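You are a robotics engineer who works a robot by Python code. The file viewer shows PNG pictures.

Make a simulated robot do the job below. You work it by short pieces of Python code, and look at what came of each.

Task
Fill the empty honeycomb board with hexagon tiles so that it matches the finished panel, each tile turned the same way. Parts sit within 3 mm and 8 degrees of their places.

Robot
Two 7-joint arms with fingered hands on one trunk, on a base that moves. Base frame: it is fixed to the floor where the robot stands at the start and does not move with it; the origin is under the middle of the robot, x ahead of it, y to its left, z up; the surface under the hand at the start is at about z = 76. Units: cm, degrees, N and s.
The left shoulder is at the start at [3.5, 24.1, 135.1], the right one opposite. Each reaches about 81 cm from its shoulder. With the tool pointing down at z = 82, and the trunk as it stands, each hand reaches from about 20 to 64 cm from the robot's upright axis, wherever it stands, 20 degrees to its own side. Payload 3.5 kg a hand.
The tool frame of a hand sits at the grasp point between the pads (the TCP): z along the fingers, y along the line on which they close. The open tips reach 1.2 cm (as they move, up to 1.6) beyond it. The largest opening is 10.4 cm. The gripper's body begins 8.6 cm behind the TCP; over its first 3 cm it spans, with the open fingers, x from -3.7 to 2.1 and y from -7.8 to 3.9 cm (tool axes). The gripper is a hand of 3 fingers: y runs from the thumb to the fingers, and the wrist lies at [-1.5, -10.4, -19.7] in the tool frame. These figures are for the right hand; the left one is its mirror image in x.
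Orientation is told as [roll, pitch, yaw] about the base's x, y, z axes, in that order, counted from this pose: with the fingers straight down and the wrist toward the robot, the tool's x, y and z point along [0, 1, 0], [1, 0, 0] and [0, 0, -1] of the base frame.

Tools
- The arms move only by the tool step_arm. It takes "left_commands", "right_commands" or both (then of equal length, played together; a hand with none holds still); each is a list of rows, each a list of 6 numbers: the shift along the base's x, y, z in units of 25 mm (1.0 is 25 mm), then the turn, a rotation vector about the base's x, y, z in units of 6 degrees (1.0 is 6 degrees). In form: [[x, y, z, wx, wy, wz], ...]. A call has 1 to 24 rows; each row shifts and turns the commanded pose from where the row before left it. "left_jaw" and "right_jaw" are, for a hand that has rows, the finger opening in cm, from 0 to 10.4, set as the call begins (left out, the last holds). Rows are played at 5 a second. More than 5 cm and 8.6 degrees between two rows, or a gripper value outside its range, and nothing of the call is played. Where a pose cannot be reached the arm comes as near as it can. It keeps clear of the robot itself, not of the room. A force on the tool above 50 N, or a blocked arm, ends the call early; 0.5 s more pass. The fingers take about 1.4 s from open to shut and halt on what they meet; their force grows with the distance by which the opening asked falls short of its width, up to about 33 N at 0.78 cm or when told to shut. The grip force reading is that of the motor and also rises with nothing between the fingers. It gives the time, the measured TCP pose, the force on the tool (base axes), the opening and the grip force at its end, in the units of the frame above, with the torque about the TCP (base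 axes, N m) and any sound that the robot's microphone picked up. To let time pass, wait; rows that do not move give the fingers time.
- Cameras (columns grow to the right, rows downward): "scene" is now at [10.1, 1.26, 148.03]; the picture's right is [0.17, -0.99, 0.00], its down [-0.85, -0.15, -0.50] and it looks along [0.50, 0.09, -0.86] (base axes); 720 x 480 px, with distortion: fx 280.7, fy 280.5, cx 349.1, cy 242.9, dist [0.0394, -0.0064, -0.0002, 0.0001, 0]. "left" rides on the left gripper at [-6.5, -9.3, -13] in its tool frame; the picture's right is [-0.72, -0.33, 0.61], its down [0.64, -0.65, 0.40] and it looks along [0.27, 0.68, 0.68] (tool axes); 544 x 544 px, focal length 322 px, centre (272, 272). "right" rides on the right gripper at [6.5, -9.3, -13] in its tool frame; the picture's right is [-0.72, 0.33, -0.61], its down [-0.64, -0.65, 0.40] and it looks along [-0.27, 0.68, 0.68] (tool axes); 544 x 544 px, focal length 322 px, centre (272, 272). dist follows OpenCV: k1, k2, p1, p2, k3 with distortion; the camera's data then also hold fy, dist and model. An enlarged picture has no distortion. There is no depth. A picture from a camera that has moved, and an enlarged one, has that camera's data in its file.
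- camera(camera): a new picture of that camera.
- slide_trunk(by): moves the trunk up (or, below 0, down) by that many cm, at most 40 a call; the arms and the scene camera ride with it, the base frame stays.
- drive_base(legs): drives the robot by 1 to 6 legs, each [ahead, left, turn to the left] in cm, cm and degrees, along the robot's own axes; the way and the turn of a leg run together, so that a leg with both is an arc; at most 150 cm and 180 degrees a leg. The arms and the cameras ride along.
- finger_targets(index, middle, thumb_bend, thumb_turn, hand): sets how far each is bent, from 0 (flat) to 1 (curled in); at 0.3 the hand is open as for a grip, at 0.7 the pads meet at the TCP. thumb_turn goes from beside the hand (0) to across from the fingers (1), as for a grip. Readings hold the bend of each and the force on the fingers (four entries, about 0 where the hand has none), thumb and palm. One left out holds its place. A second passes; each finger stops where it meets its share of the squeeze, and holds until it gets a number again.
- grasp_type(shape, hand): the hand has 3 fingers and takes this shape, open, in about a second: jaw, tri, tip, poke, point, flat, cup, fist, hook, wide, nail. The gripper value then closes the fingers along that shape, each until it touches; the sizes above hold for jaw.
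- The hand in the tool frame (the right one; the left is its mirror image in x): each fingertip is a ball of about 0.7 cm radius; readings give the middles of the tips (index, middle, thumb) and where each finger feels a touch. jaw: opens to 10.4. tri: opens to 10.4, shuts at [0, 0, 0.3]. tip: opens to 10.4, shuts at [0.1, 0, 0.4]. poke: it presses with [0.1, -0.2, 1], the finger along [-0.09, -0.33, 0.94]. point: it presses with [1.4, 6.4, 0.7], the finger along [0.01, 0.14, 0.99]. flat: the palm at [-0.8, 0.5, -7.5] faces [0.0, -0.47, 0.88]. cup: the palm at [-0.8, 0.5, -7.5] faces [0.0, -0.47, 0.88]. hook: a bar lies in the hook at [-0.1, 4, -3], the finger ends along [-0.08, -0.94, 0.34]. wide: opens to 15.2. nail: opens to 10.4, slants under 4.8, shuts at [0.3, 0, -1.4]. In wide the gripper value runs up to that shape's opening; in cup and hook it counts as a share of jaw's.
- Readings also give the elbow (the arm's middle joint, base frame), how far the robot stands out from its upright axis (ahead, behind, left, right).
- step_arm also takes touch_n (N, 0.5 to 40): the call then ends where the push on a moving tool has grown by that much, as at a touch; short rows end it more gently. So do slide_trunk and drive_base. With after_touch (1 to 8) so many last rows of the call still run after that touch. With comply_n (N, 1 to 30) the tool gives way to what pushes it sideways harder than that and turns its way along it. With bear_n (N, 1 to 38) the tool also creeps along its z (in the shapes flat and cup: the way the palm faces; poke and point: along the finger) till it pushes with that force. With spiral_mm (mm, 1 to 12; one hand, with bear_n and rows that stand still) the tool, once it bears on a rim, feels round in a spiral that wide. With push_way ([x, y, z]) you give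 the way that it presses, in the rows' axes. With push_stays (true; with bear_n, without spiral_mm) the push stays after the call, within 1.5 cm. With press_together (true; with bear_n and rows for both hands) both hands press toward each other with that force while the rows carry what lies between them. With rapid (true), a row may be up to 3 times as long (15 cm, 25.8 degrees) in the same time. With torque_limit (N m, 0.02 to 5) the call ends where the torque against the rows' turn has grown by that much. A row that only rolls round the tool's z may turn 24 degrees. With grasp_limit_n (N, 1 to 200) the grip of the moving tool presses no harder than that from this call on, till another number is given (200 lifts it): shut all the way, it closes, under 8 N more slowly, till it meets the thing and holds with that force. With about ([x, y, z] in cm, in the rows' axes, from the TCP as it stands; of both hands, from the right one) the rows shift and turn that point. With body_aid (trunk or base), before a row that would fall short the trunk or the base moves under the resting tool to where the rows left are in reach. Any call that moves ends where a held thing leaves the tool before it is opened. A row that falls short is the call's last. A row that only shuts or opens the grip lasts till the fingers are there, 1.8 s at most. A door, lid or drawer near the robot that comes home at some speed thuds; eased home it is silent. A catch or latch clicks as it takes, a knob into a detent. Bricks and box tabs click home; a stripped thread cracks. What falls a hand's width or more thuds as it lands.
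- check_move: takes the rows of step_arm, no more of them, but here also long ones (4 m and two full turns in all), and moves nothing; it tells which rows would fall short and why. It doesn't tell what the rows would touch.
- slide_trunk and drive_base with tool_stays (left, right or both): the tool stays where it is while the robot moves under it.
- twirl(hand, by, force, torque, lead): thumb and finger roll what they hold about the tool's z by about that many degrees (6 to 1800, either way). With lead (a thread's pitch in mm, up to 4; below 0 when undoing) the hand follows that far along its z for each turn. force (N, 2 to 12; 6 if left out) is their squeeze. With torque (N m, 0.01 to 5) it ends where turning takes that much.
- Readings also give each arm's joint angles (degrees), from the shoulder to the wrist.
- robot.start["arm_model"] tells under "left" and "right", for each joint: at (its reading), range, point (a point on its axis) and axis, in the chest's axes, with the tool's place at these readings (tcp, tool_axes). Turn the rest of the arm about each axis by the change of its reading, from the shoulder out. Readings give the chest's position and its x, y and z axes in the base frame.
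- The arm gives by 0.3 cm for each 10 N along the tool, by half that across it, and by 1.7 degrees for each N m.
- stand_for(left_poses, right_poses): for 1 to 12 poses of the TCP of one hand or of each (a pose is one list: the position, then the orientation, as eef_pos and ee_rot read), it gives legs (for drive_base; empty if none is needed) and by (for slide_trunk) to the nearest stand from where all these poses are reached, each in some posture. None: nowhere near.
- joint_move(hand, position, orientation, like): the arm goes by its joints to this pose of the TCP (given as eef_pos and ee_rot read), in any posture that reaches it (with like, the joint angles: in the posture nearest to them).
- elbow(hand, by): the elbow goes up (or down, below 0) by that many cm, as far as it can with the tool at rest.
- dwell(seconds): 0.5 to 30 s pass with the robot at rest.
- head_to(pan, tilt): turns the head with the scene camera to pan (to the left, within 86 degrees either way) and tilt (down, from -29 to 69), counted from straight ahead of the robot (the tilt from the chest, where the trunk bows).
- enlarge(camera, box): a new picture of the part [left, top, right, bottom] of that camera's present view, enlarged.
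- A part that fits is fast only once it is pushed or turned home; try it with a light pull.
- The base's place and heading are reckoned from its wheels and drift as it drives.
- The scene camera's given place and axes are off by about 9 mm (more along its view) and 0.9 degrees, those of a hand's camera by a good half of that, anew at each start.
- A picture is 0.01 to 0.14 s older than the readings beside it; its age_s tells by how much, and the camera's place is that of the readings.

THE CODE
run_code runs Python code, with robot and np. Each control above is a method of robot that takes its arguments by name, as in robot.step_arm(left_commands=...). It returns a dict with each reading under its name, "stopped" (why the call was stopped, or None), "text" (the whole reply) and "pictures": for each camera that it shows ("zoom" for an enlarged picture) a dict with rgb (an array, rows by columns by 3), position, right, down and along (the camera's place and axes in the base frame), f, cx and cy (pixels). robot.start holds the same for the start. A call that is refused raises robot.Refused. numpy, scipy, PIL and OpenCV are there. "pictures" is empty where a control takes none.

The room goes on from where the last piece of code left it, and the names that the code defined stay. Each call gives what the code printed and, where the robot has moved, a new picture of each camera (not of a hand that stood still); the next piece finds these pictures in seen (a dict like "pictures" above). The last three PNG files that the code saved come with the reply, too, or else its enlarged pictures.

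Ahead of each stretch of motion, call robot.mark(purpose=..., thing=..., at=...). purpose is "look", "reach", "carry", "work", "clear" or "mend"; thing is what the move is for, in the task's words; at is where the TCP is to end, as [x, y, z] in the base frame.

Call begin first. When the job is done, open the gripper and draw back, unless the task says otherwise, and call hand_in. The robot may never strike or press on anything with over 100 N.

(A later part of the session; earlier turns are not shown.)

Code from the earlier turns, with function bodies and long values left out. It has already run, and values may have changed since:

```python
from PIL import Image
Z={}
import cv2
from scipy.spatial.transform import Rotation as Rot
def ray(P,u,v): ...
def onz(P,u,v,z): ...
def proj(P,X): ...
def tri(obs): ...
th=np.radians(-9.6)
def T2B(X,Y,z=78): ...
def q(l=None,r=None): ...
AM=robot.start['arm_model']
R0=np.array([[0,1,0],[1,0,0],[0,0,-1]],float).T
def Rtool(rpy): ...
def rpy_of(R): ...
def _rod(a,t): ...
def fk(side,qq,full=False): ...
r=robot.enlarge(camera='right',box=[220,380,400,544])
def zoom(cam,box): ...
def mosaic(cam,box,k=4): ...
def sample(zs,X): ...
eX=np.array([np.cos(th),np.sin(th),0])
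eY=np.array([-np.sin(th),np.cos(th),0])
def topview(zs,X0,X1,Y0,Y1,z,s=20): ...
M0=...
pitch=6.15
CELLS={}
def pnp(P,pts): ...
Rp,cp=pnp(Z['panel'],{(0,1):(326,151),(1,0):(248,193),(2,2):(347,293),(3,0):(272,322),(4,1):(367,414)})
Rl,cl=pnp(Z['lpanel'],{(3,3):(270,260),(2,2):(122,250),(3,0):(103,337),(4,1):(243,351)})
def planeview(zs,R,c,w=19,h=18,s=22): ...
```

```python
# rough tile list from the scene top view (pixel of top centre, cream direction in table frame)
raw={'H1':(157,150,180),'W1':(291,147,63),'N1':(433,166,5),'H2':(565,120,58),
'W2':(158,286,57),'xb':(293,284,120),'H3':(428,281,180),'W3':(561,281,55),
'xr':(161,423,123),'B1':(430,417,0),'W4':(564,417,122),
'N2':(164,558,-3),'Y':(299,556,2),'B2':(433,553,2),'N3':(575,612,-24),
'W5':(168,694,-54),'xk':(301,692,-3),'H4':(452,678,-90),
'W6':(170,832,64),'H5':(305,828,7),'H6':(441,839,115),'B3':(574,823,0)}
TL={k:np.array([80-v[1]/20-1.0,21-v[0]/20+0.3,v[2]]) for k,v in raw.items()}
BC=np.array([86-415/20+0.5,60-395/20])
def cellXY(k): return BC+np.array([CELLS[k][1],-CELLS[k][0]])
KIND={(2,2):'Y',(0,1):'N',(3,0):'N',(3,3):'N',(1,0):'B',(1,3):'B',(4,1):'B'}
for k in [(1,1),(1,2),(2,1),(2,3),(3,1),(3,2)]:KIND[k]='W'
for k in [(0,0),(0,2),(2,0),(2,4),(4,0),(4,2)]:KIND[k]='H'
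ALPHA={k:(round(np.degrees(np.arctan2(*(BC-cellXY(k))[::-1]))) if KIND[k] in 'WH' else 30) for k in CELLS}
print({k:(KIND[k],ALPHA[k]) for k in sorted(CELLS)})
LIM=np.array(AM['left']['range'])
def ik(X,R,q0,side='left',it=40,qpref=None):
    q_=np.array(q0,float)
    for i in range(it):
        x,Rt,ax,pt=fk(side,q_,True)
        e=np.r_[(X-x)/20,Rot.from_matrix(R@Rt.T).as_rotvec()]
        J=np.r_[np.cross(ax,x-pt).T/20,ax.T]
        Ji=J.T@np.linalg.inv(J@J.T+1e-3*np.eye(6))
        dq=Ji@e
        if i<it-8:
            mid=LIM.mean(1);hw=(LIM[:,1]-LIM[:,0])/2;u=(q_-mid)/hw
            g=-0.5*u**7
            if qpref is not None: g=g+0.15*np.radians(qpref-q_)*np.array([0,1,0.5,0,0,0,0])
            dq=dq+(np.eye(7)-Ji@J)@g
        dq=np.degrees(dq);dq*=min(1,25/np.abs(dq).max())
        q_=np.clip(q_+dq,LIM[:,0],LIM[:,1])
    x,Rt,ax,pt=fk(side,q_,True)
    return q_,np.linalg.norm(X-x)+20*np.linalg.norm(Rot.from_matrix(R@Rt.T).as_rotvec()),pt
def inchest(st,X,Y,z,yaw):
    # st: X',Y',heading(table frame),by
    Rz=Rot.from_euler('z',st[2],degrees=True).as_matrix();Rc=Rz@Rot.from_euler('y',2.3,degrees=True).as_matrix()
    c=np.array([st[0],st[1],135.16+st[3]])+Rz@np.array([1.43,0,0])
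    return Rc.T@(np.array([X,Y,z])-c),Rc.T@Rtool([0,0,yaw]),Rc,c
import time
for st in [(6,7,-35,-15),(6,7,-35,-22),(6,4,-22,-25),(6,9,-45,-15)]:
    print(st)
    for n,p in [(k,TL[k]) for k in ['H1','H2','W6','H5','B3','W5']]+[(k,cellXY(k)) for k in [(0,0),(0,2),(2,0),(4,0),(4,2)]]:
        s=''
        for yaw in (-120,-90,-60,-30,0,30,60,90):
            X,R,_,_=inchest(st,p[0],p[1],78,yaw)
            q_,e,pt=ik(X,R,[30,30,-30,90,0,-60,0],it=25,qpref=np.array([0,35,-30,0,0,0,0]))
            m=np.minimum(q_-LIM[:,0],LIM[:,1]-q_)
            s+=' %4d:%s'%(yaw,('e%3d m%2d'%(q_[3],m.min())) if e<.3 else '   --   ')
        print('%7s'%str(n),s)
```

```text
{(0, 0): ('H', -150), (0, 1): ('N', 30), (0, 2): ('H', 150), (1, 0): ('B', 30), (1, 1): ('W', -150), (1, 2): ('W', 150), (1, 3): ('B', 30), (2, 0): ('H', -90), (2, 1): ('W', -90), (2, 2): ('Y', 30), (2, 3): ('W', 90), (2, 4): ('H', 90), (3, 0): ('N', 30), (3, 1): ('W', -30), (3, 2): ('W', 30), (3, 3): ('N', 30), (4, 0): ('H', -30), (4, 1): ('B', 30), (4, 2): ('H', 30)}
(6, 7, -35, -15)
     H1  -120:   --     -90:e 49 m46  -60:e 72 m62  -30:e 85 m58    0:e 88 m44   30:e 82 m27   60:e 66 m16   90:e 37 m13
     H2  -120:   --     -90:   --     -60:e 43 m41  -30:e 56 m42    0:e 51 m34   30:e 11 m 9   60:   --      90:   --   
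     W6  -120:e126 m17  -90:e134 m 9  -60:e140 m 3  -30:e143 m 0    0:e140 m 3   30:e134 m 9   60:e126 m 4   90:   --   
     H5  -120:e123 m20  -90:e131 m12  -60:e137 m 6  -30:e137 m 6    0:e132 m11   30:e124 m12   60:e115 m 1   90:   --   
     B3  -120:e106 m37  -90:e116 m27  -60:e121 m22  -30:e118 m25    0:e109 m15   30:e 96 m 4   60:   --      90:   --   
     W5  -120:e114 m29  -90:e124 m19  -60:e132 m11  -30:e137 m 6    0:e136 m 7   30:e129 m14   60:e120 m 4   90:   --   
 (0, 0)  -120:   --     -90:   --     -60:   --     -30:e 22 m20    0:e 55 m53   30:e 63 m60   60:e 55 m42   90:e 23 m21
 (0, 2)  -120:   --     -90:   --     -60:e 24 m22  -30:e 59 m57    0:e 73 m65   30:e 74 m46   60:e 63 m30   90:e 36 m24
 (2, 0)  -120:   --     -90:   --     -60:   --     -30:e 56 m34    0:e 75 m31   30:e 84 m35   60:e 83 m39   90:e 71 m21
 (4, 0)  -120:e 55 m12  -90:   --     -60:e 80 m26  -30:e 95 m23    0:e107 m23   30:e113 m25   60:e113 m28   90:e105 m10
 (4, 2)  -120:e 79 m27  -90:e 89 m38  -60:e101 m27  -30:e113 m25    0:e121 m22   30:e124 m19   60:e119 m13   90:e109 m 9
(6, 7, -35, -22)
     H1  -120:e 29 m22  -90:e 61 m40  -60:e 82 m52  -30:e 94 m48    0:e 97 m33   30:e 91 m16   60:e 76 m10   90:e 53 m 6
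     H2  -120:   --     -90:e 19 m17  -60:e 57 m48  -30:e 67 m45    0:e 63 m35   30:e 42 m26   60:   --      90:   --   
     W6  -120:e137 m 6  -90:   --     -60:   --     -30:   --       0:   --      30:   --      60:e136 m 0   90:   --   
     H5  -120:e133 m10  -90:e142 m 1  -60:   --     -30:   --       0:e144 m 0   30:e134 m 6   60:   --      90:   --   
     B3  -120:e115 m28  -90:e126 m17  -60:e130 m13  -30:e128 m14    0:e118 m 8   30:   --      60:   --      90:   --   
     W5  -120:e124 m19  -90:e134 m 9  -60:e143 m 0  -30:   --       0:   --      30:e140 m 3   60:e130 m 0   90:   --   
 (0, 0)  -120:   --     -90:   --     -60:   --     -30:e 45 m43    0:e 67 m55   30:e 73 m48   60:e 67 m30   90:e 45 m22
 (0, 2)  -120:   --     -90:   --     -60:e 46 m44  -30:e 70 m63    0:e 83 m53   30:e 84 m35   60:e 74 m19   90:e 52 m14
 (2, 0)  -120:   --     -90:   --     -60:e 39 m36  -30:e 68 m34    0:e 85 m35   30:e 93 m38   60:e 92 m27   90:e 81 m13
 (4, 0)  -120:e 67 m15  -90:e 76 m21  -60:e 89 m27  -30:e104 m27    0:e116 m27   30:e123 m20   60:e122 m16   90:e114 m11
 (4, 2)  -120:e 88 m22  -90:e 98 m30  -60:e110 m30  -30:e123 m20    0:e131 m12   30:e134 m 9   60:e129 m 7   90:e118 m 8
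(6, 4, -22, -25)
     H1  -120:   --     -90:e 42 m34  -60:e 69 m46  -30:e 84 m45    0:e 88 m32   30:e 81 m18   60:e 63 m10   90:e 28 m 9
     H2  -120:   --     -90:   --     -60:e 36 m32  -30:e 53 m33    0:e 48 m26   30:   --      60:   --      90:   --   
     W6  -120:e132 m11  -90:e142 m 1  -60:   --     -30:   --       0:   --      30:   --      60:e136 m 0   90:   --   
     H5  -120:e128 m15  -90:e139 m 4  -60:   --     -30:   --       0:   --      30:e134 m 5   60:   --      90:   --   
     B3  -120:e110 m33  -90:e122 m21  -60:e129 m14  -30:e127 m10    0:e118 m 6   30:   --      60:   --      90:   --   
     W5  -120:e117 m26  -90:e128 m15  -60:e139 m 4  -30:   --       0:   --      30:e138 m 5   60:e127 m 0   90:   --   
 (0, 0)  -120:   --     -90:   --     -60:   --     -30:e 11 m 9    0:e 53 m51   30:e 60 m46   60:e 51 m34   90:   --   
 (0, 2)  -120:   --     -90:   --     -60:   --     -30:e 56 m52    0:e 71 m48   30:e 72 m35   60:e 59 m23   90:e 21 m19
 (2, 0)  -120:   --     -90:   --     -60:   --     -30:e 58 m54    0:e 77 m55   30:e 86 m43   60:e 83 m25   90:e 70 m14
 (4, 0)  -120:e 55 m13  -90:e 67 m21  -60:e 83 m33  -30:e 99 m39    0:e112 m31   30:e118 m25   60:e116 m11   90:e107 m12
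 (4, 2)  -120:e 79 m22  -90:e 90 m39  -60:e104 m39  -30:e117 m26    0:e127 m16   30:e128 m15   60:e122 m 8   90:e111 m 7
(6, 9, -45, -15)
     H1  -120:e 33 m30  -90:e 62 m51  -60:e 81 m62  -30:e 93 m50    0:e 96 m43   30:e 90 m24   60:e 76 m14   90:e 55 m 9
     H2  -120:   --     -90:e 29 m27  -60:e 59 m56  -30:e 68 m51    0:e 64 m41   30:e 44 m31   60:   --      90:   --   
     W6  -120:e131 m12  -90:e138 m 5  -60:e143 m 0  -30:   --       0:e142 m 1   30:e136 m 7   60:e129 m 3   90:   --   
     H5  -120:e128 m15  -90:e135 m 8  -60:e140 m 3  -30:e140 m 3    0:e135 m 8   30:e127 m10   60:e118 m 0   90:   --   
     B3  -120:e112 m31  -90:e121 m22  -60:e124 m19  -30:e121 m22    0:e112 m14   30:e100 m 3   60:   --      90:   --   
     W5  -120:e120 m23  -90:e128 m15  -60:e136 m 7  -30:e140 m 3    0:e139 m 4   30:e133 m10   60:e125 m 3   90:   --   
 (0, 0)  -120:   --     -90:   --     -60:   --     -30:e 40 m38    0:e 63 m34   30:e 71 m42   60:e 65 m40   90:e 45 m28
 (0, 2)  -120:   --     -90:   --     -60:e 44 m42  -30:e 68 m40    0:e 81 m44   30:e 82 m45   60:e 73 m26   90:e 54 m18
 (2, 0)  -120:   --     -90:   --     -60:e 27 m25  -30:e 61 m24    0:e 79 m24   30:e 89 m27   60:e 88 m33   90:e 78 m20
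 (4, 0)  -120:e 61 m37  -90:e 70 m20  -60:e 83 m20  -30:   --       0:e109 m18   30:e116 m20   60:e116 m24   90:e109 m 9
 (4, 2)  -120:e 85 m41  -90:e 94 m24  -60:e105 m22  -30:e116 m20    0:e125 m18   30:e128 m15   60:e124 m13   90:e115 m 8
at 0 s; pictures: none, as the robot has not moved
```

```python
for X in (102,106,112,125):
    print(X,end=' ');q(l=[T2B(X,40)+[0,0,-10]])
ps=[T2B(*TL['H2'][:2])+[0,0,-10],T2B(*TL['W6'][:2])+[0,0,-70],T2B(*TL['H5'][:2])+[0,0,-10],T2B(*TL['B3'][:2])+[0,0,-10],T2B(*cellXY((0,0)))+[0,0,20],T2B(*cellXY((0,2)))+[0,0,-40],T2B(*cellXY((2,0)))+[0,0,20]]
q(l=ps)
q(l=ps[:1]+ps[4:])
for p in [(60,170),(175,205),(300,235),(295,252),(160,228),(562,300),(640,300),(620,320)]:
    P=r0=None
P=zoom('scene',[200,260,540,420])
for p in [(60,170),(175,205),(300,235),(295,252),(160,228),(562,300),(620,320)]:
    print(p,[ (round(onz(P,*p,z)@eX),round(onz(P,*p,z)@eY)) for z in (0,15,30,45,60)])
Image.fromarray(zoom('scene',[215,290,335,370])['rgb']).save('a.png')
Image.fromarray(zoom('scene',[425,320,545,400])['rgb']).save('b.png')
```

```text
102 legs: None
by: None
106 legs: None
by: None
112 legs: None
by: None
125 legs: None
by: None
legs: [[7.5, 7.5, 0.0], [0.0, 0.0, -60.0]]
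by: -10.0
legs: [[7.5, 0.0, 0.0], [0.0, 0.0, -30.0]]
by: -30.0
(60, 170) [(32, 79), (30, 72), (28, 64), (26, 56), (23, 48)]
(175, 205) [(34, 48), (32, 44), (29, 39), (27, 35), (24, 30)]
(300, 235) [(38, 17), (35, 16), (32, 14), (29, 13), (26, 11)]
(295, 252) [(34, 17), (31, 15), (29, 14), (26, 13), (24, 11)]
(160, 228) [(28, 49), (26, 45), (24, 40), (22, 35), (21, 30)]
(562, 300) [(44, -44), (41, -39), (37, -34), (34, -30), (30, -25)]
(620, 320) [(44, -57), (41, -51), (37, -45), (34, -38), (30, -32)]
at 0 s; pictures: scene, a.png, b.png
```

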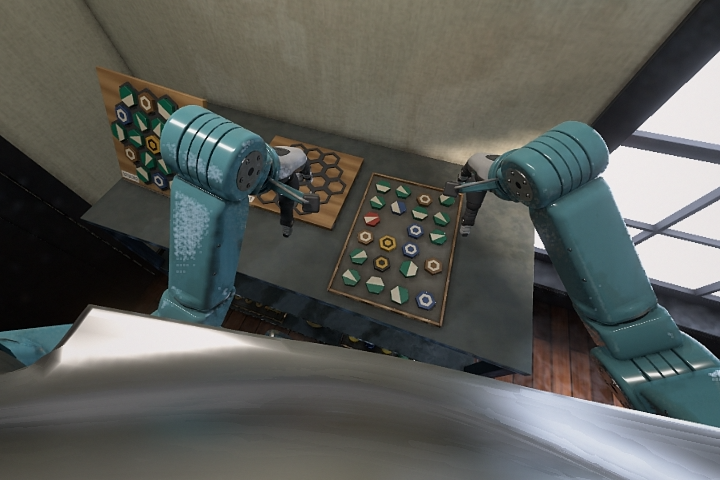

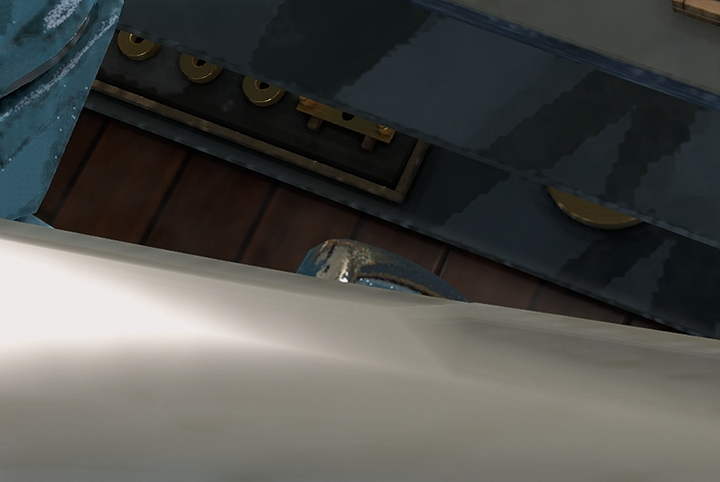

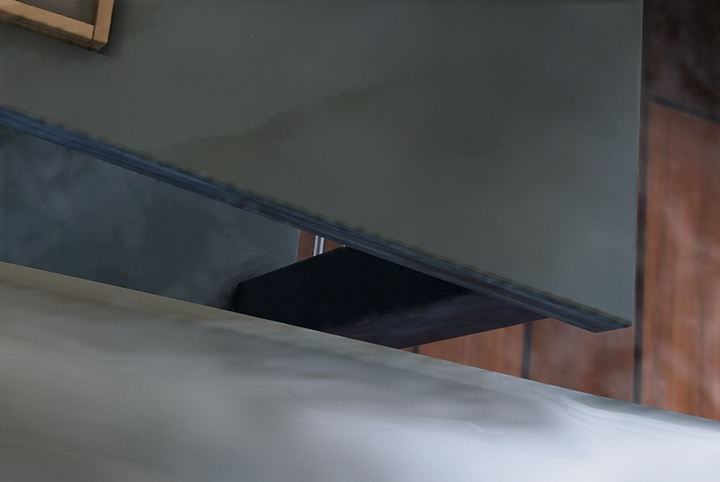

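```python
tgt=np.array(T2B(5.5,7))[:2];a=np.radians(-47)
V=np.array([[np.sin(a),-(1-np.cos(a))],[1-np.cos(a),np.sin(a)]])/a
leg=np.linalg.solve(V,tgt);print(tgt,leg)
robot.mark(purpose='reach',thing='hexagon tiles in the tray',at=[44.0,-11.0,97.0])
r=robot.drive_base(legs=[[float(leg[0]),float(leg[1]),-47.0]]);print(r['text'])
if not r['stopped']:
    r=robot.slide_trunk(by=-12);print(r['stopped'])
    r=robot.head_to(pan=55,tilt=48);print(r['text'])
```

```text
[6.59 5.98] [3.76 8.35]
t: 2.8
left_eef_pos: [43.21, -12.5, 108.86]
left_ee_rot: [0.0, -0.1, -49.3]
left_force: [-0.3, -0.1, -0.1]
left_moment: [0.01, -0.02, 0.0]
left_grip_width: 10.38
left_grip_force: 0.1
left_shape: jaw
left_bend: [0.3, 0.3, 0.3, 0.97]
left_finger forces: [0.0, 0.0, 0.0, 0.0, 0.0, 0.0]
left_fingertips: [[-0.57, 5.83, 0.27], [1.13, 5.94, 0.41], [-0.03, -5.87, 0.21]]
left_joint angles: [14.9, 4.9, -19.4, 139.2, -4.1, -114.5, 18.0]
left_elbow: [34.64, 12.88, 106.28]
right_eef_pos: [25.51, -37.38, 106.0]
right_ee_rot: [0.2, -0.1, -49.3]
right_force: [0.0, 0.5, -0.3]
right_moment: [-0.03, -0.02, -0.01]
right_grip_width: 10.37
right_grip_force: 0.1
right_shape: jaw
right_bend: [0.3, 0.3, 0.3, 0.97]
right_finger forces: [0.0, 0.0, 0.1, 0.0, 0.0, 0.0]
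right_fingertips: [[0.63, 5.77, 0.29], [-1.1, 5.91, 0.34], [0.01, -5.86, 0.21]]
right_joint angles: [30.4, 20.4, -35.1, 120.4, 11.3, -100.9, 40.7]
right_elbow: [-6.06, -30.21, 110.65]
trunk travel left (down, up): [-44.6, 30.8]
robot x, y, heading: [6.64, 5.92, -49.3]
stands out: [52.8, 24.0, 31.9, 40.0]
chest position: [7.52, 4.65, 135.27]
chest axes: [[0.6517, -0.7574, -0.0401], [0.758, 0.6522, -0.0001], [0.0262, -0.0304, 0.9992]]
head pan, tilt: [9.9, 59.8]
None
t: 6.3
left_eef_pos: [43.25, -12.74, 96.77]
left_ee_rot: [0.0, -0.1, -49.3]
left_force: [0.8, 0.4, -0.2]
left_moment: [-0.01, -0.01, -0.02]
left_grip_width: 10.38
left_grip_force: 0.0
left_shape: jaw
left_bend: [0.3, 0.3, 0.3, 0.97]
left_finger forces: [0.0, 0.1, 0.0, 0.0, 0.1, 0.0]
left_fingertips: [[-0.57, 5.83, 0.27], [1.13, 5.94, 0.41], [-0.03, -5.87, 0.21]]
left_joint angles: [12.7, -4.5, -16.4, 143.9, -13.2, -114.7, 6.5]
left_elbow: [30.29, 10.25, 93.28]
right_eef_pos: [25.65, -37.42, 93.83]
right_ee_rot: [0.0, 0.2, -49.2]
right_force: [-0.8, -1.1, -0.3]
right_moment: [0.06, -0.03, 0.0]
right_grip_width: 10.37
right_grip_force: 0.1
right_shape: jaw
right_bend: [0.3, 0.3, 0.3, 0.97]
right_finger forces: [0.0, 0.0, 0.1, 0.0, 0.0, 0.1]
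right_fingertips: [[0.63, 5.77, 0.29], [-1.1, 5.91, 0.34], [0.01, -5.86, 0.21]]
right_joint angles: [26.3, 12.8, -27.9, 125.6, 3.1, -104.9, 31.2]
right_elbow: [-3.67, -27.22, 96.05]
trunk travel left (down, up): [-32.6, 42.8]
robot x, y, heading: [6.65, 5.93, -49.3]
stands out: [52.8, 24.0, 29.7, 35.9]
chest position: [9.08, 2.88, 123.2]
chest axes: [[0.6481, -0.7539, -0.1074], [0.7583, 0.6519, 0.0], [0.07, -0.0815, 0.9942]]
head pan, tilt: [54.9, 48.1]
at 6 s; pictures: scene, right, left
```

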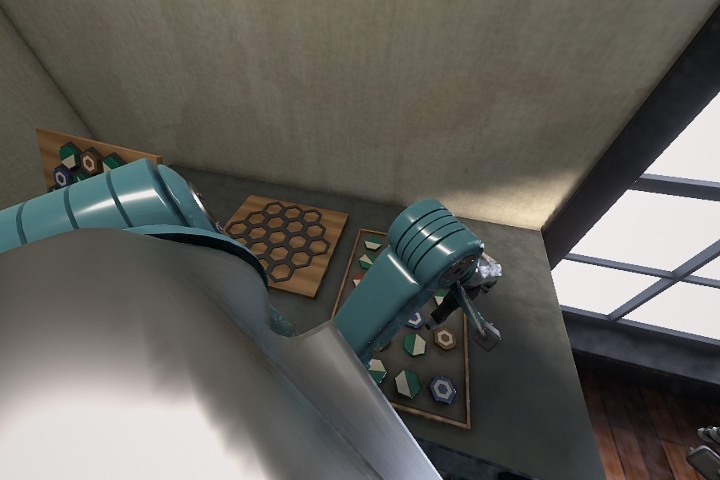

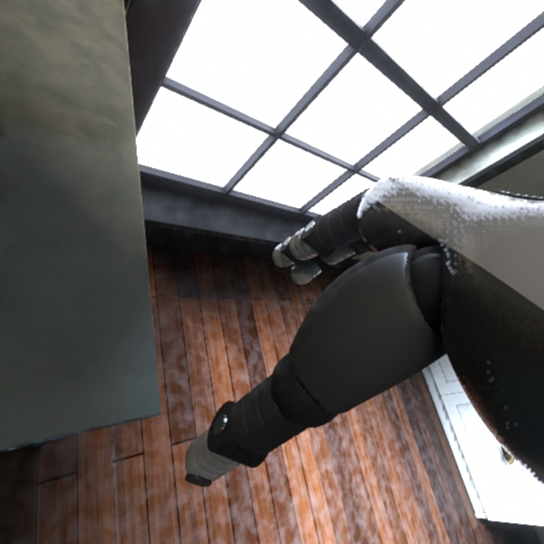

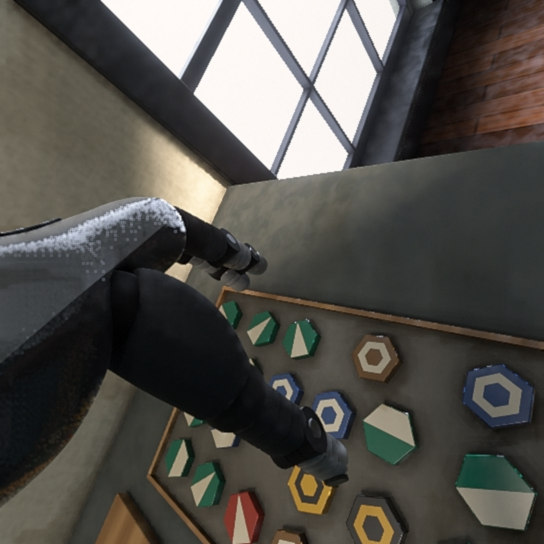

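```python
ST=r
M1=dict(board=mosaic('scene',[218,190,355,302],6),ltray=mosaic('left',[150,290,544,544],3))
Image.fromarray(topview(M1['board'],48,86,20,60,77.4)).save('a.png')
Image.fromarray(topview(M1['ltray'],31,80,-15,21,77.2)).save('b.png')
Image.fromarray(np.concatenate([zoom('left',[450,445,544,539])['rgb'],zoom('left',[270,400,364,494])['rgb']],1)).save('c.png')
```

```text
at 6 s; pictures: a.png, b.png, c.png
```

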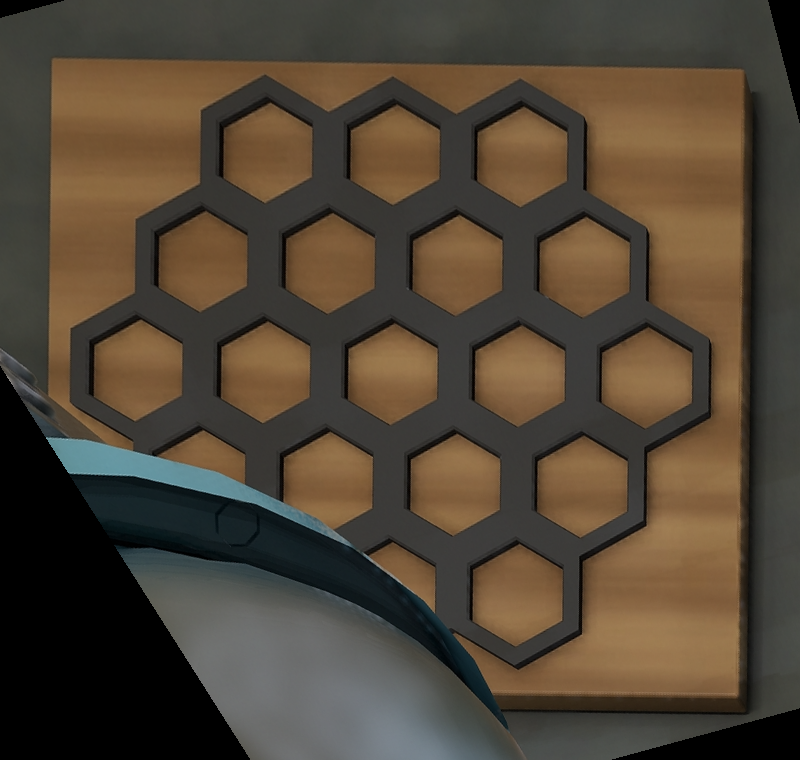

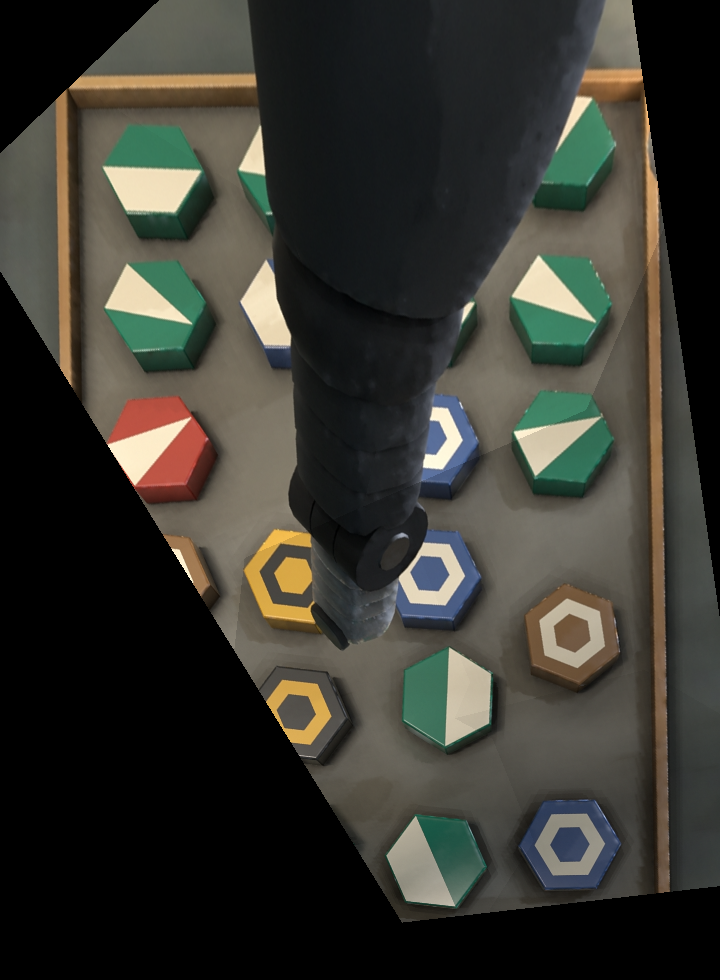

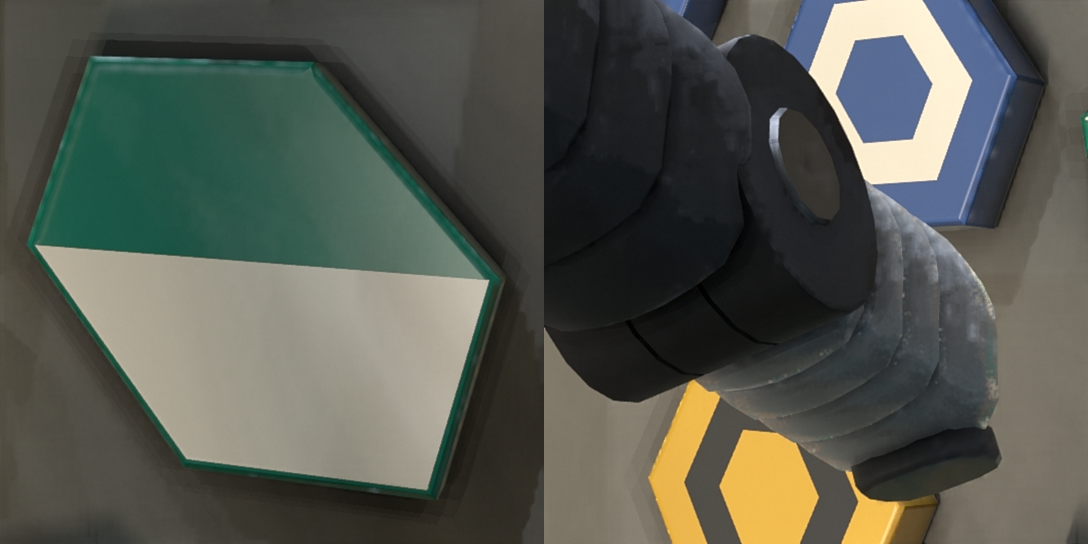

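```python
def boost(im,g=0.5): return (255*(im/255.)**g).astype(np.uint8)
a=zoom('scene',[270,245,330,285])['rgb'];Image.fromarray(boost(a,.55)).save('a.png')
Image.fromarray(np.concatenate([zoom('left',[255,300,345,390])['rgb'],zoom('left',[190,220,280,310])['rgb']],1)).save('b.png')
Image.fromarray(np.concatenate([boost(M0['lboard'][-1]['rgb'],.6),boost(Z['rboard']['rgb'],.6)],1)).save('c.png')
```

```text
at 6 s; pictures: a.png, b.png, c.png
```

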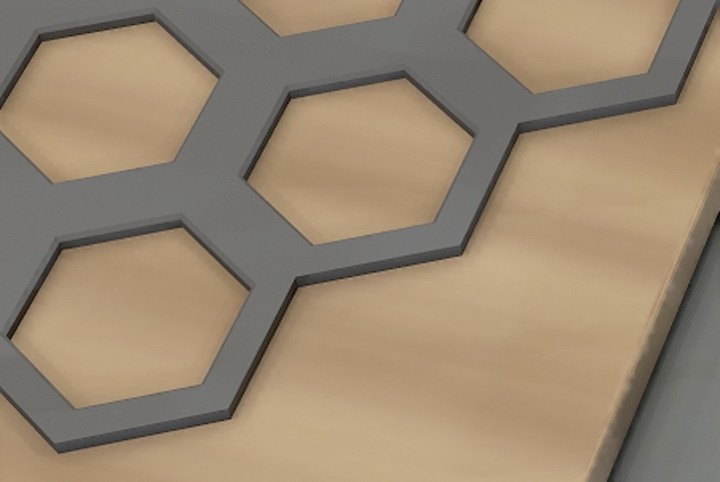

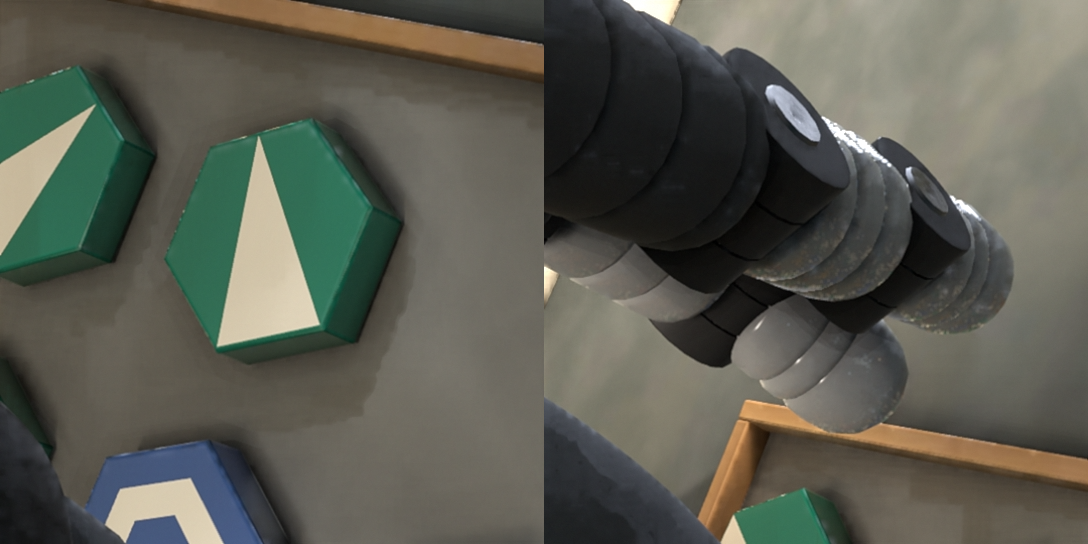

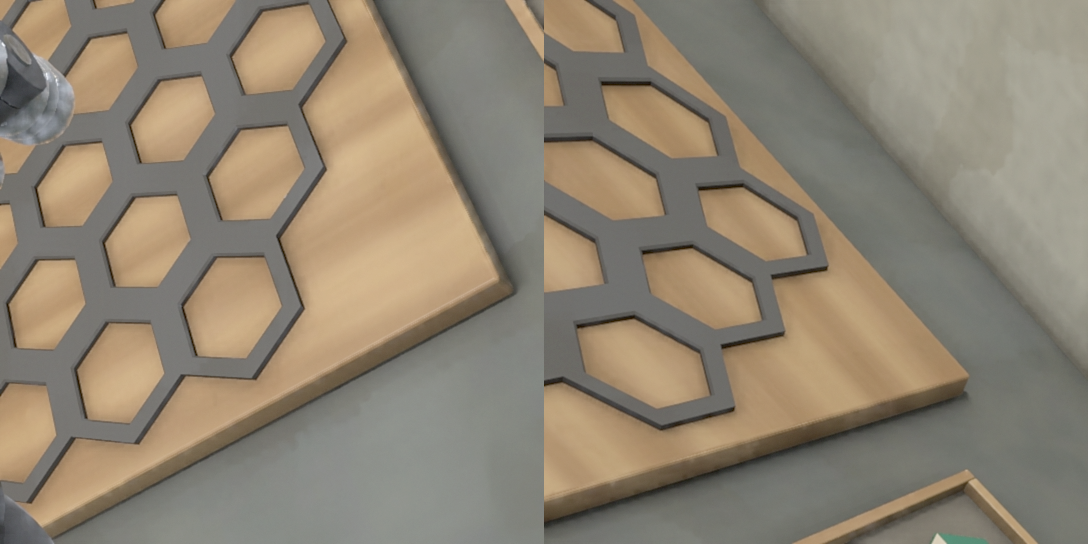

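```python
from scipy.optimize import least_squares
from scipy.ndimage import map_coordinates,gaussian_filter1d
from PIL import ImageDraw
CAL=np.zeros(6)
GEO=dict(ac=2.13,aw=2.0,ro=1.48,ri=0.78,pitch=6.2,ain=2.33,hn=0.25,zt=77.2,zb=77.2)
def mkview(pics,cam='left',rd=None):
    P=pics[0];C=np.stack([P['right'],P['down'],P['along']],1);U,_,Vt=np.linalg.svd(C)
    return dict(pics=pics,cam=cam,pos=np.array(P['position'],float),C=U@Vt,rd=rd,d=np.zeros(6))
def campose(v,cal=None,d=None):
    cal=(CAL if cal is None else cal) if v['cam']=='left' else np.zeros(6)
    d=v['d'] if d is None else d
    C=Rot.from_rotvec(np.radians(d[3:])).as_matrix()@v['C']@Rot.from_rotvec(np.radians(cal[3:])).as_matrix()
    return v['pos']+v['C']@cal[:3]+d[:3],C
def cpics(v):
    p,C=campose(v)
    return [dict(P,position=p,right=C[:,0],down=C[:,1],along=C[:,2]) for P in v['pics']]
def R2(a): a=np.radians(a);return np.array([[np.cos(a),-np.sin(a)],[np.sin(a),np.cos(a)]])
def hexv(a): return np.array([[np.cos(np.radians(30+60*i)),np.sin(np.radians(30+60*i))] for i in range(6)])*a/np.cos(np.pi/6)
def tile_edges(kind,G):
    """CCW edges, bright side on the left; local x = cream direction / a flat's normal"""
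    Rc=G['ac']/np.cos(np.pi/6)
    def loop(p): return [(p[i],p[(i+1)%len(p)]) for i in range(len(p))]
    if kind=='H': return np.array(loop(np.array([(0,-Rc),(G['ac'],-Rc/2),(G['ac'],Rc/2),(0,Rc)])))
    if kind=='W': return np.array(loop(np.array([(G['ac'],-G.get('ww',Rc/2)),(G['ac'],G.get('ww',Rc/2)),(-G['aw'],0)])))
    e=np.array(loop(hexv(G['ro']))+loop(hexv(G['ri'])[::-1]))
    return e[:,::-1] if kind=='Y' else e
def find_edges(v,pts,nrm,sr,ch,minc=25,chk=None):
    """pts (n,3), nrm (n,3) toward the bright side; returns mask, normalised image coords"""
    p,C=campose(v);n=len(pts);ns=int(max(21,min(81,sr/0.012)))|1;s=np.linspace(-sr-.06,sr+.06,ns)
    X=(pts[:,None]+s[None,:,None]*nrm[:,None]-p)@C;xy=X[...,:2]/X[...,2:]
    best=np.full(n,0.);prof=np.zeros((n,ns,3))
    for P in v['pics']:
        h,w=P['rgb'].shape[:2];u=P['cx']+P['f']*xy[...,0];vv=P['cy']+P['f']*xy[...,1]
        m=np.minimum(np.minimum(u,w-u),np.minimum(vv,h-vv)).min(1)-2
        m=np.where((m>0)&(X[:,0,2]>0),P['f']+m,-1);sel=m>best
        if sel.any():
            if 'sm' not in P: P['sm']=cv2.GaussianBlur(P['rgb'].astype(np.float32),(0,0),0.8)
            prof[sel]=cv2.remap(P['sm'],(u[sel]-.5).astype(np.float32),(vv[sel]-.5).astype(np.float32),cv2.INTER_LINEAR);best[sel]=m[sel]
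    f=prof@np.array(ch,float);g=gaussian_filter1d(f,1.0,axis=1,order=1)
    i=np.clip(g[:,1:-1].argmax(1)+1,1,ns-2);ar=np.arange(n)
    den=g[ar,i-1]-2*g[ar,i]+g[ar,i+1];off=np.clip(np.where(den<0,.5*(g[ar,i-1]-g[ar,i+1])/np.where(den<0,den,-1),0),-.5,.5)
    k=max(2,int(round(0.06/(s[1]-s[0]))));hi=np.clip(i+k,0,ns-1);lo=np.clip(i-k,0,ns-1)
    ok=(best>0)&(f[ar,hi]-f[ar,lo]>minc)&(i>1)&(i<ns-2)
    if chk is not None: ok&=chk(prof[ar,hi],prof[ar,lo])
    ss=s[i]+off*(s[1]-s[0]);Xe=(pts+ss[:,None]*nrm-p)@C
    return ok,Xe[:,:2]/Xe[:,2:]
def backp(p,C,xy,z):
    d=np.c_[xy,np.ones(len(xy))]@C.T;return p+d*((z-p[2])/d[:,2])[:,None]
CH={'H':(1,0,0),'W':(1,0,0),'N':(0,.5,.5),'B':(1,0,0),'Y':(1,0,0)}
def _sat(c): return (c.max(1)-c.min(1))/(c.max(1)+1)
def tchk(kind):
    def f(h,l):
        if kind=='Y': return (h[:,0]>h[:,2]*1.4)
        ok=(h[:,0]>h[:,2]*1.02)&(_sat(h)<.4)
        if kind in 'HW': ok&=l[:,1]>l[:,0]*1.04
        if kind=='B': ok&=l[:,2]>l[:,0]*1.1
        if kind=='N': ok&=l[:,0]>l[:,2]*1.2
        return ok
    return f
def tile_obs(v,kind,pose,z,sr,Rt=None):
    E=tile_edges(kind,GEO);ids=[];P=[];N=[]
    for j,(a,b) in enumerate(E):
        L=np.linalg.norm(b-a);t=np.linspace(.15,.85,max(4,int(L*5)))
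        P.append(a+t[:,None]*(b-a));N.append(np.tile([-(b-a)[1]/L,(b-a)[0]/L],(len(t),1)));ids+=[j]*len(t)
    P=np.concatenate(P)@R2(pose[2]).T+pose[:2];N=np.concatenate(N)@R2(pose[2]).T
    ok,xy=find_edges(v,np.c_[P,np.full(len(P),z)],np.c_[N,np.zeros(len(P))],sr,CH[kind],20,tchk(kind))
    return np.array(ids)[ok],xy[ok],len(P)
def tile_res(p,C,kind,pose,z,ids,xy,G):
    E=tile_edges(kind,G)[ids];Q=(backp(p,C,xy,z)[:,:2]-pose[:2])@R2(pose[2])
    d=E[:,1]-E[:,0];d/=np.linalg.norm(d,axis=1)[:,None]
    return d[:,0]*(Q-E[:,0])[:,1]-d[:,1]*(Q-E[:,0])[:,0]
def fit_tile(v,kind,pose,z,srs=(0.6,0.3,0.12),freez=False):
    x=np.r_[pose,z].astype(float);p,C=campose(v)
    for sr in srs:
        ids,xy,n=tile_obs(v,kind,x[:3],x[3],sr)
        if len(ids)<12 or len(set(ids))<3: return None
        x0=x.copy()
        s=least_squares(lambda y:np.r_[tile_res(p,C,kind,y[:3],y[3] if freez else z,ids,xy,GEO),(y-x0)*[.01,.01,.001,.01]],x,loss='soft_l1' if sr>.2 else 'cauchy',f_scale=.03);x=s.x
    res=s.fun[:-4]
    return dict(pose=x[:3],z=x[3],ids=ids,xy=xy,frac=len(ids)/n,rms=float(np.sqrt(np.mean(np.minimum(res**2,.01)))),ne=len(set(ids)))
CK=sorted(CELLS);CU=np.array([[CELLS[k][1],-CELLS[k][0]] for k in CK])/6.15
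HN=np.array([[np.cos(np.radians(30+60*i)),np.sin(np.radians(30+60*i))] for i in range(6)])
def cellpos(k,B=None,G=None):
    B=BP if B is None else B;G=G or GEO
    return B[:2]+R2(B[2])@CU[CK.index(k)]*G['pitch']
def board_obs(v,B,sr,cells=None,zb=None,maxd=60):
    p,C=campose(v);zb=GEO['zb'] if zb is None else zb;P=[];N=[];I=[]
    for k in (cells or CK):
        c=cellpos(k,B)
        if np.linalg.norm(np.r_[c,zb]-p)>maxd: continue
        for j in range(6):
            n=R2(B[2])@HN[j];m=c+n*GEO['ain'];tn=((m-p[:2])@n)/(p[2]-zb)
            if abs(tn)<0.12: continue
            near=tn<0
            for t in np.linspace(-.9,.9,6):
                P.append(np.r_[m+t*np.array([-n[1],n[0]]),zb+(GEO['hn'] if near else 0)]);N.append([-n[0],-n[1],0]);I.append((CK.index(k),j,near))
    if not P: return np.zeros((0,3),int),np.zeros((0,2))
    ok,xy=find_edges(v,np.array(P),np.array(N),sr,(1,0,-.5),15,lambda h,l:(h[:,0]>h[:,2]*1.35)&(l[:,0]<h[:,0]*.75))
    return np.array(I,int)[ok],xy[ok]
def board_res(p,C,B,I,xy,G):
    Q=(backp(p,C,xy,G['zb']+G['hn']*I[:,2])[:,:2]-B[:2])@R2(B[2])-CU[I[:,0]]*G['pitch']
    return (Q*HN[I[:,1]]).sum(1)-G['ain']
def fit_board(v,B,srs=(1.0,.4,.15),cells=None,free=(),maxd=90):
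    x=np.r_[B,[GEO[k] for k in free]];p,C=campose(v)
    for sr in srs:
        old=dict(GEO);GEO.update(zip(free,x[3:]));I,xy=board_obs(v,x[:3],sr,cells,maxd=maxd);GEO.update(old)
        if len(I)<15: return None
        s=least_squares(lambda y:board_res(p,C,y[:3],I,xy,dict(GEO,**dict(zip(free,y[3:])))),x,loss='soft_l1' if sr>.2 else 'cauchy',f_scale=.03);x=s.x
    return dict(B=x[:3],free=dict(zip(free,x[3:])),I=I,xy=xy,n=len(I),rms=float(np.sqrt(np.mean(np.minimum(s.fun**2,.01)))))
V0b=mkview(M0['lboard']+M0['ltray']);V1s=mkview(M1['board'],'scene');V1=mkview(M1['ltray'])
f=fit_board(V0b,np.r_[T2B(65.6,40.3)[:2],-9.6],free=('pitch','ain','hn'));print(f['B'],f['free'],f['n'],f['rms']);B0=f['B']
f=fit_board(V1s,np.r_[T2B(67.5,40.5)[:2],-10.2],free=('pitch','ain','hn'));print(f['B'],f['free'],f['n'],f['rms']);B1s=f['B']
TP={}
for k,vv in raw.items():
    if k[0]=='x': continue
    TP[k]=np.r_[T2B(80-vv[1]/20-1.05,21-vv[0]/20+.1)[:2],vv[2]-9.6]
F1={}
for k in TP:
    f=fit_tile(V1,k[0],TP[k],77.2)
    if f: F1[k]=f;print(k,f['pose'],f['pose']-TP[k],round(f['frac'],2),round(f['rms'],3))
```

```text
[71.35 28.96 -9.78] {'pitch': np.float64(6.237884327527703), 'ain': np.float64(2.277184040566651), 'hn': np.float64(0.2826363761045873)} 542 0.01121259842465566
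[ 73.13  28.6  -10.31] {'pitch': np.float64(6.34947847165017), 'ain': np.float64(2.3079522168630664), 'hn': np.float64(0.2812942017542456)} 455 0.020889383717182963
H1 [ 72.8    1.27 167.97] [ 0.14  0.12 -2.43] 0.97 0.022
B1 [ 57.23 -10.13 -14.42] [ 0.01 -0.05 -4.82] 0.53 0.037
W4 [ 56.24 -16.76 106.91] [ 0.14 -0.07 -5.49] 1.0 0.037
Y [ 51.55  -2.29 -16.51] [ 0.09  0.17 -8.91] 0.81 0.059
B2 [ 50.47  -9.08 -15.76] [-0.02  0.02 -8.16] 0.85 0.059
N3 [ 46.39 -15.56 -36.86] [-0.01  0.05 -3.26] 1.0 0.07
H4 [  44.3    -8.87 -101.98] [ 0.13  0.12 -2.38] 0.98 0.013
H6 [ 36.29  -6.92 104.01] [-0.03  0.18 -1.39] 1.0 0.011
B3 [ 35.99 -13.69 -14.08] [-0.01  0.11 -4.48] 1.0 0.071
at 6 s; pictures: none, as the robot has not moved
```

```python
VIEWS=[]
def addview(v,sig):
    v['sig']=np.array(sig,float);v.setdefault('T',{});v.setdefault('Bo',None);VIEWS.append(v);return v
SIG=[.04,.04,.04,.08,.08,.08]
GK=['ac','aw','ww','ro','ri','pitch','ain','hn','zt','zb']
GEO['ww']=1.2
def bundle(views=None,verbose=True,zprior=(77.2,0.5)):
    global CAL,BP
    from scipy.sparse import lil_matrix
    views=views or VIEWS;tk=sorted(TP);nt=len(tk);ng=len(GK)
    x0=np.r_[CAL,[GEO[k] for k in GK],BP,np.concatenate([TP[k] for k in tk]),np.concatenate([v['d'] for v in views])]
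    oT=9+ng;oV=oT+3*nt
    def fun(x,sp=None):
        G=dict(zip(GK,x[6:6+ng]));out=[];n=0
        for i,v in enumerate(views):
            d=x[oV+6*i:oV+6*i+6];p,C=campose(v,x[:6],d);vc=list(range(6+ng))+list(range(oV+6*i,oV+6*i+6))
            for k,(ids,xy) in v['T'].items():
                j=oT+3*tk.index(k);w=0.012*max(1,np.hypot(*(x[j:j+2]-p[:2]))/25,(p[2]-77)/25)*np.sqrt(max(1,len(ids)/10))
                e=tile_res(p,C,k[0],x[j:j+3],G['zt'],ids,xy,G)/0.03;e=e/np.sqrt(1+e*e)*0.03/w;out.append(e)
                if sp is not None: sp.append((n,len(e),vc+[j,j+1,j+2]));n+=len(e)
            if v['Bo'] is not None:
                I,xy=v['Bo'];w=0.015*max(1,(p[2]-77)/25)*np.sqrt(max(1,len(I)/60))
                e=board_res(p,C,x[6+ng:9+ng],I,xy,G)/0.03;e=e/np.sqrt(1+e*e)*0.03/w;out.append(e)
                if sp is not None: sp.append((n,len(e),vc+[6+ng,7+ng,8+ng]));n+=len(e)
            out.append(d/v['sig'])
            if sp is not None: sp.append((n,6,vc[-6:]));n+=6
        e=np.r_[x[:3]/.35,x[3:6]/.35,(G['zt']-zprior[0])/zprior[1],(G['zb']-77.2)/1.,(x[6+ng:oV]-x0[6+ng:oV])*.01];out.append(e)
        return np.concatenate(out)
    x=x0.copy()
    for it in range(12):
        r0=fun(x);J=np.zeros((len(r0),len(x)))
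        for j in range(oV):
            y=x.copy();y[j]+=1e-4;J[:,j]=(fun(y)-r0)/1e-4
        sp=[];fun(x,sp);own=np.full(len(r0),-1)
        for n,l,c in sp: own[n:n+l]=max(c) - 5
        for j in range(6):
            y=x.copy();y[oV+j::6]+=1e-4;g=(fun(y)-r0)/1e-4;m=own>=0;J[np.where(m)[0],own[m]+j]=g[m]
        H=J.T@J;dx=-np.linalg.solve(H+1e-6*np.eye(len(x)),J.T@r0);a=1.
        while a>.02 and (fun(x+a*dx)**2).sum()>(r0**2).sum(): a/=2
        x=x+a*dx
        if np.abs(a*dx).max()<2e-3: break
    sd=np.sqrt(np.diag(np.linalg.inv(H+1e-6*np.eye(len(x)))))
    CAL=x[:6].copy();GEO.update({k:float(a) for k,a in zip(GK,x[6:6+ng])});BP=x[6+ng:9+ng].copy()
    for i,k in enumerate(tk): TP[k]=x[oT+3*i:oT+3*i+3].copy()
    for i,v in enumerate(views): v['d']=x[oV+6*i:oV+6*i+6].copy()
    if verbose:
        print('it',it,'cost',round((fun(x)**2).sum(),1),'CAL',CAL,'+-',sd[:6]);print({k:round(GEO[k],3) for k in GK},'sd z',sd[4+ng:6+ng],'BP',BP,sd[6+ng:9+ng])
        for v in views[-8:]: print('  ',v['cam'],v['d'],len(v['T']),0 if v['Bo'] is None else len(v['Bo'][0]))
def observe(v,tiles,board=True,srs=(0.6,0.3,0.12),bs=(1.0,.4,.15),cells=None,minfrac=.45,init=None,B=None):
    out={}
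    for k in tiles:
        f=fit_tile(v,k[0],(init or TP)[k],GEO['zt'],srs)
        if f and f['frac']>minfrac and f['rms']<.075: v['T'][k]=(f['ids'],f['xy']);out[k]=f['pose']
    if board:
        f=fit_board(v,BP if B is None else B,bs,cells)
        if f and f['n']>40: v['Bo']=(f['I'],f['xy']);out['B']=f['B']
    return out
BP=np.array([72.0,28.8,-10.5]);GEO.update(pitch=6.24,ain=2.28,hn=.28,ro=1.41,ri=.82)
def rawinit(dx,dy): return {k:np.r_[T2B(80-raw[k][1]/20+dx,21-raw[k][0]/20+dy)[:2],raw[k][2]-9.6] for k in TP}
V0s=mkview(M0['tray'],'scene');V0r=mkview(M0['rtray'],'right')
o=observe(V0s,TP,False,init=rawinit(.35,0));print(len(o));V0s['d'][:2]=np.mean([F1[k]['pose'][:2]-o[k][:2] for k in F1 if k in o],0)
o=observe(V0r,TP,False,srs=(1.,.6,.3,.12),init=rawinit(-1.2,.6));print(len(o));V0r['d'][:2]=np.mean([F1[k]['pose'][:2]-o[k][:2] for k in F1 if k in o],0)
o=observe(V0b,TP,True,srs=(1.,.6,.3,.12),init=rawinit(-1.2,0),B=B0);print(len(o),{k:o[k]-TP[k] for k in o if k!='B'})
o=observe(V1,TP,False);print(len(o))
o=observe(V1s,[],True,B=B1s);V1s['d'][:2]=BP[:2]-B1s[:2]
addview(V0s,[1.5,1.5,1,1,1,2]);addview(V0r,[1.5,1.5,.5,.5,.5,2]);addview(V0b,[1,1,.05,.1,.1,2]);addview(V1,SIG);addview(V1s,[1,1,1,1,1,1]);
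```

```text
Traceback (most recent call last):
  File "code15", line 62, in <module>
    o=observe(V0s,TP,False,init=rawinit(.35,0));print(len(o));V0s['d'][:2]=np.mean([F1[k]['pose'][:2]-o[k][:2] for k in F1 if k in o],0)
  File "code15", line 54, in observe
    if f and f['frac']>minfrac and f['rms']<.075: v['T'][k]=(f['ids'],f['xy']);out[k]=f['pose']
                                                  ~^^^^^
KeyError: 'T'
at 6 s; pictures: none, as the robot has not moved
```

```python
_mk=mkview
def mkview(pics,cam='left',rd=None):
    v=_mk(pics,cam,rd);v['T']={};v['Bo']=None;return v
V0b=mkview(M0['lboard']+M0['ltray']);V1s=mkview(M1['board'],'scene');V1=mkview(M1['ltray'],rd=ST)
V0s=mkview(M0['tray'],'scene');V0r=mkview(M0['rtray'],'right')
o=observe(V0s,TP,False,init=rawinit(.35,0));print(len(o));V0s['d'][:2]=np.mean([F1[k]['pose'][:2]-o[k][:2] for k in F1 if k in o],0)
o=observe(V0r,TP,False,srs=(1.,.6,.3,.12),init=rawinit(-1.2,.6));print(len(o));V0r['d'][:2]=np.mean([F1[k]['pose'][:2]-o[k][:2] for k in F1 if k in o],0)
o=observe(V0b,TP,True,srs=(1.,.6,.3,.12),init=rawinit(-1.2,0),B=B0);print(len(o),{k:o[k]-TP[k] for k in o if k!='B'})
o=observe(V1,TP,False);print(len(o))
o=observe(V1s,[],True,B=B1s);V1s['d'][:2]=BP[:2]-B1s[:2]
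addview(V0s,[1.5,1.5,1,1,1,2]);addview(V0r,[1.5,1.5,.5,.5,.5,2]);addview(V0b,[1,1,.05,.1,.1,2]);addview(V1,SIG);addview(V1s,[1,1,1,1,1,1])
t0=time.time();bundle();print(time.time()-t0)
```

```text
18
11
11 {'H1': array([-0.26,  0.18, -1.7 ]), 'N1': array([ -0.2 ,   0.01, -13.4 ]), 'H3': array([-0.18,  0.06, -1.35]), 'W3': array([-0.02, -0.1 ,  2.8 ]), 'B1': array([ -0.19,  -0.02, -18.67]), 'N2': array([ -0.25,   0.04, -17.88]), 'Y': array([ -0.18,   0.02, -20.7 ]), 'B2': array([-0.07,  0.03, -5.28]), 'W5': array([-0.31,  0.2 ,  2.27]), 'W6': array([-0.13, -0.01,  4.96])}
9
it 11 cost 109.6 CAL [-0.7   0.4  -0.13  0.11  0.01  0.  ] +- [0.27 0.28 0.27 0.2  0.15 0.22]
{'ac': 2.146, 'aw': 2.152, 'ww': 1.242, 'ro': 1.521, 'ri': 0.85, 'pitch': 6.357, 'ain': 2.316, 'hn': 0.284, 'zt': 77.722, 'zb': 76.828} sd z [0.31 0.92] BP [ 73.13  29.66 -10.28] [0.98 0.57 0.32]
   scene [-0.32  1.42  0.05 -0.25  0.11 -0.38] 18 0
   right [ 1.03  0.21 -0.52  0.21 -0.22 -1.15] 11 0
   left [ 0.88 -0.    0.03  0.05  0.   -0.44] 10 543
   left [ 0.01  0.01 -0.01 -0.    0.02  0.02] 9 0
   scene [-0.17  1.39 -0.1  -0.29  0.   -0.09] 0 438
17.86169719696045
at 6 s; pictures: none, as the robot has not moved
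```

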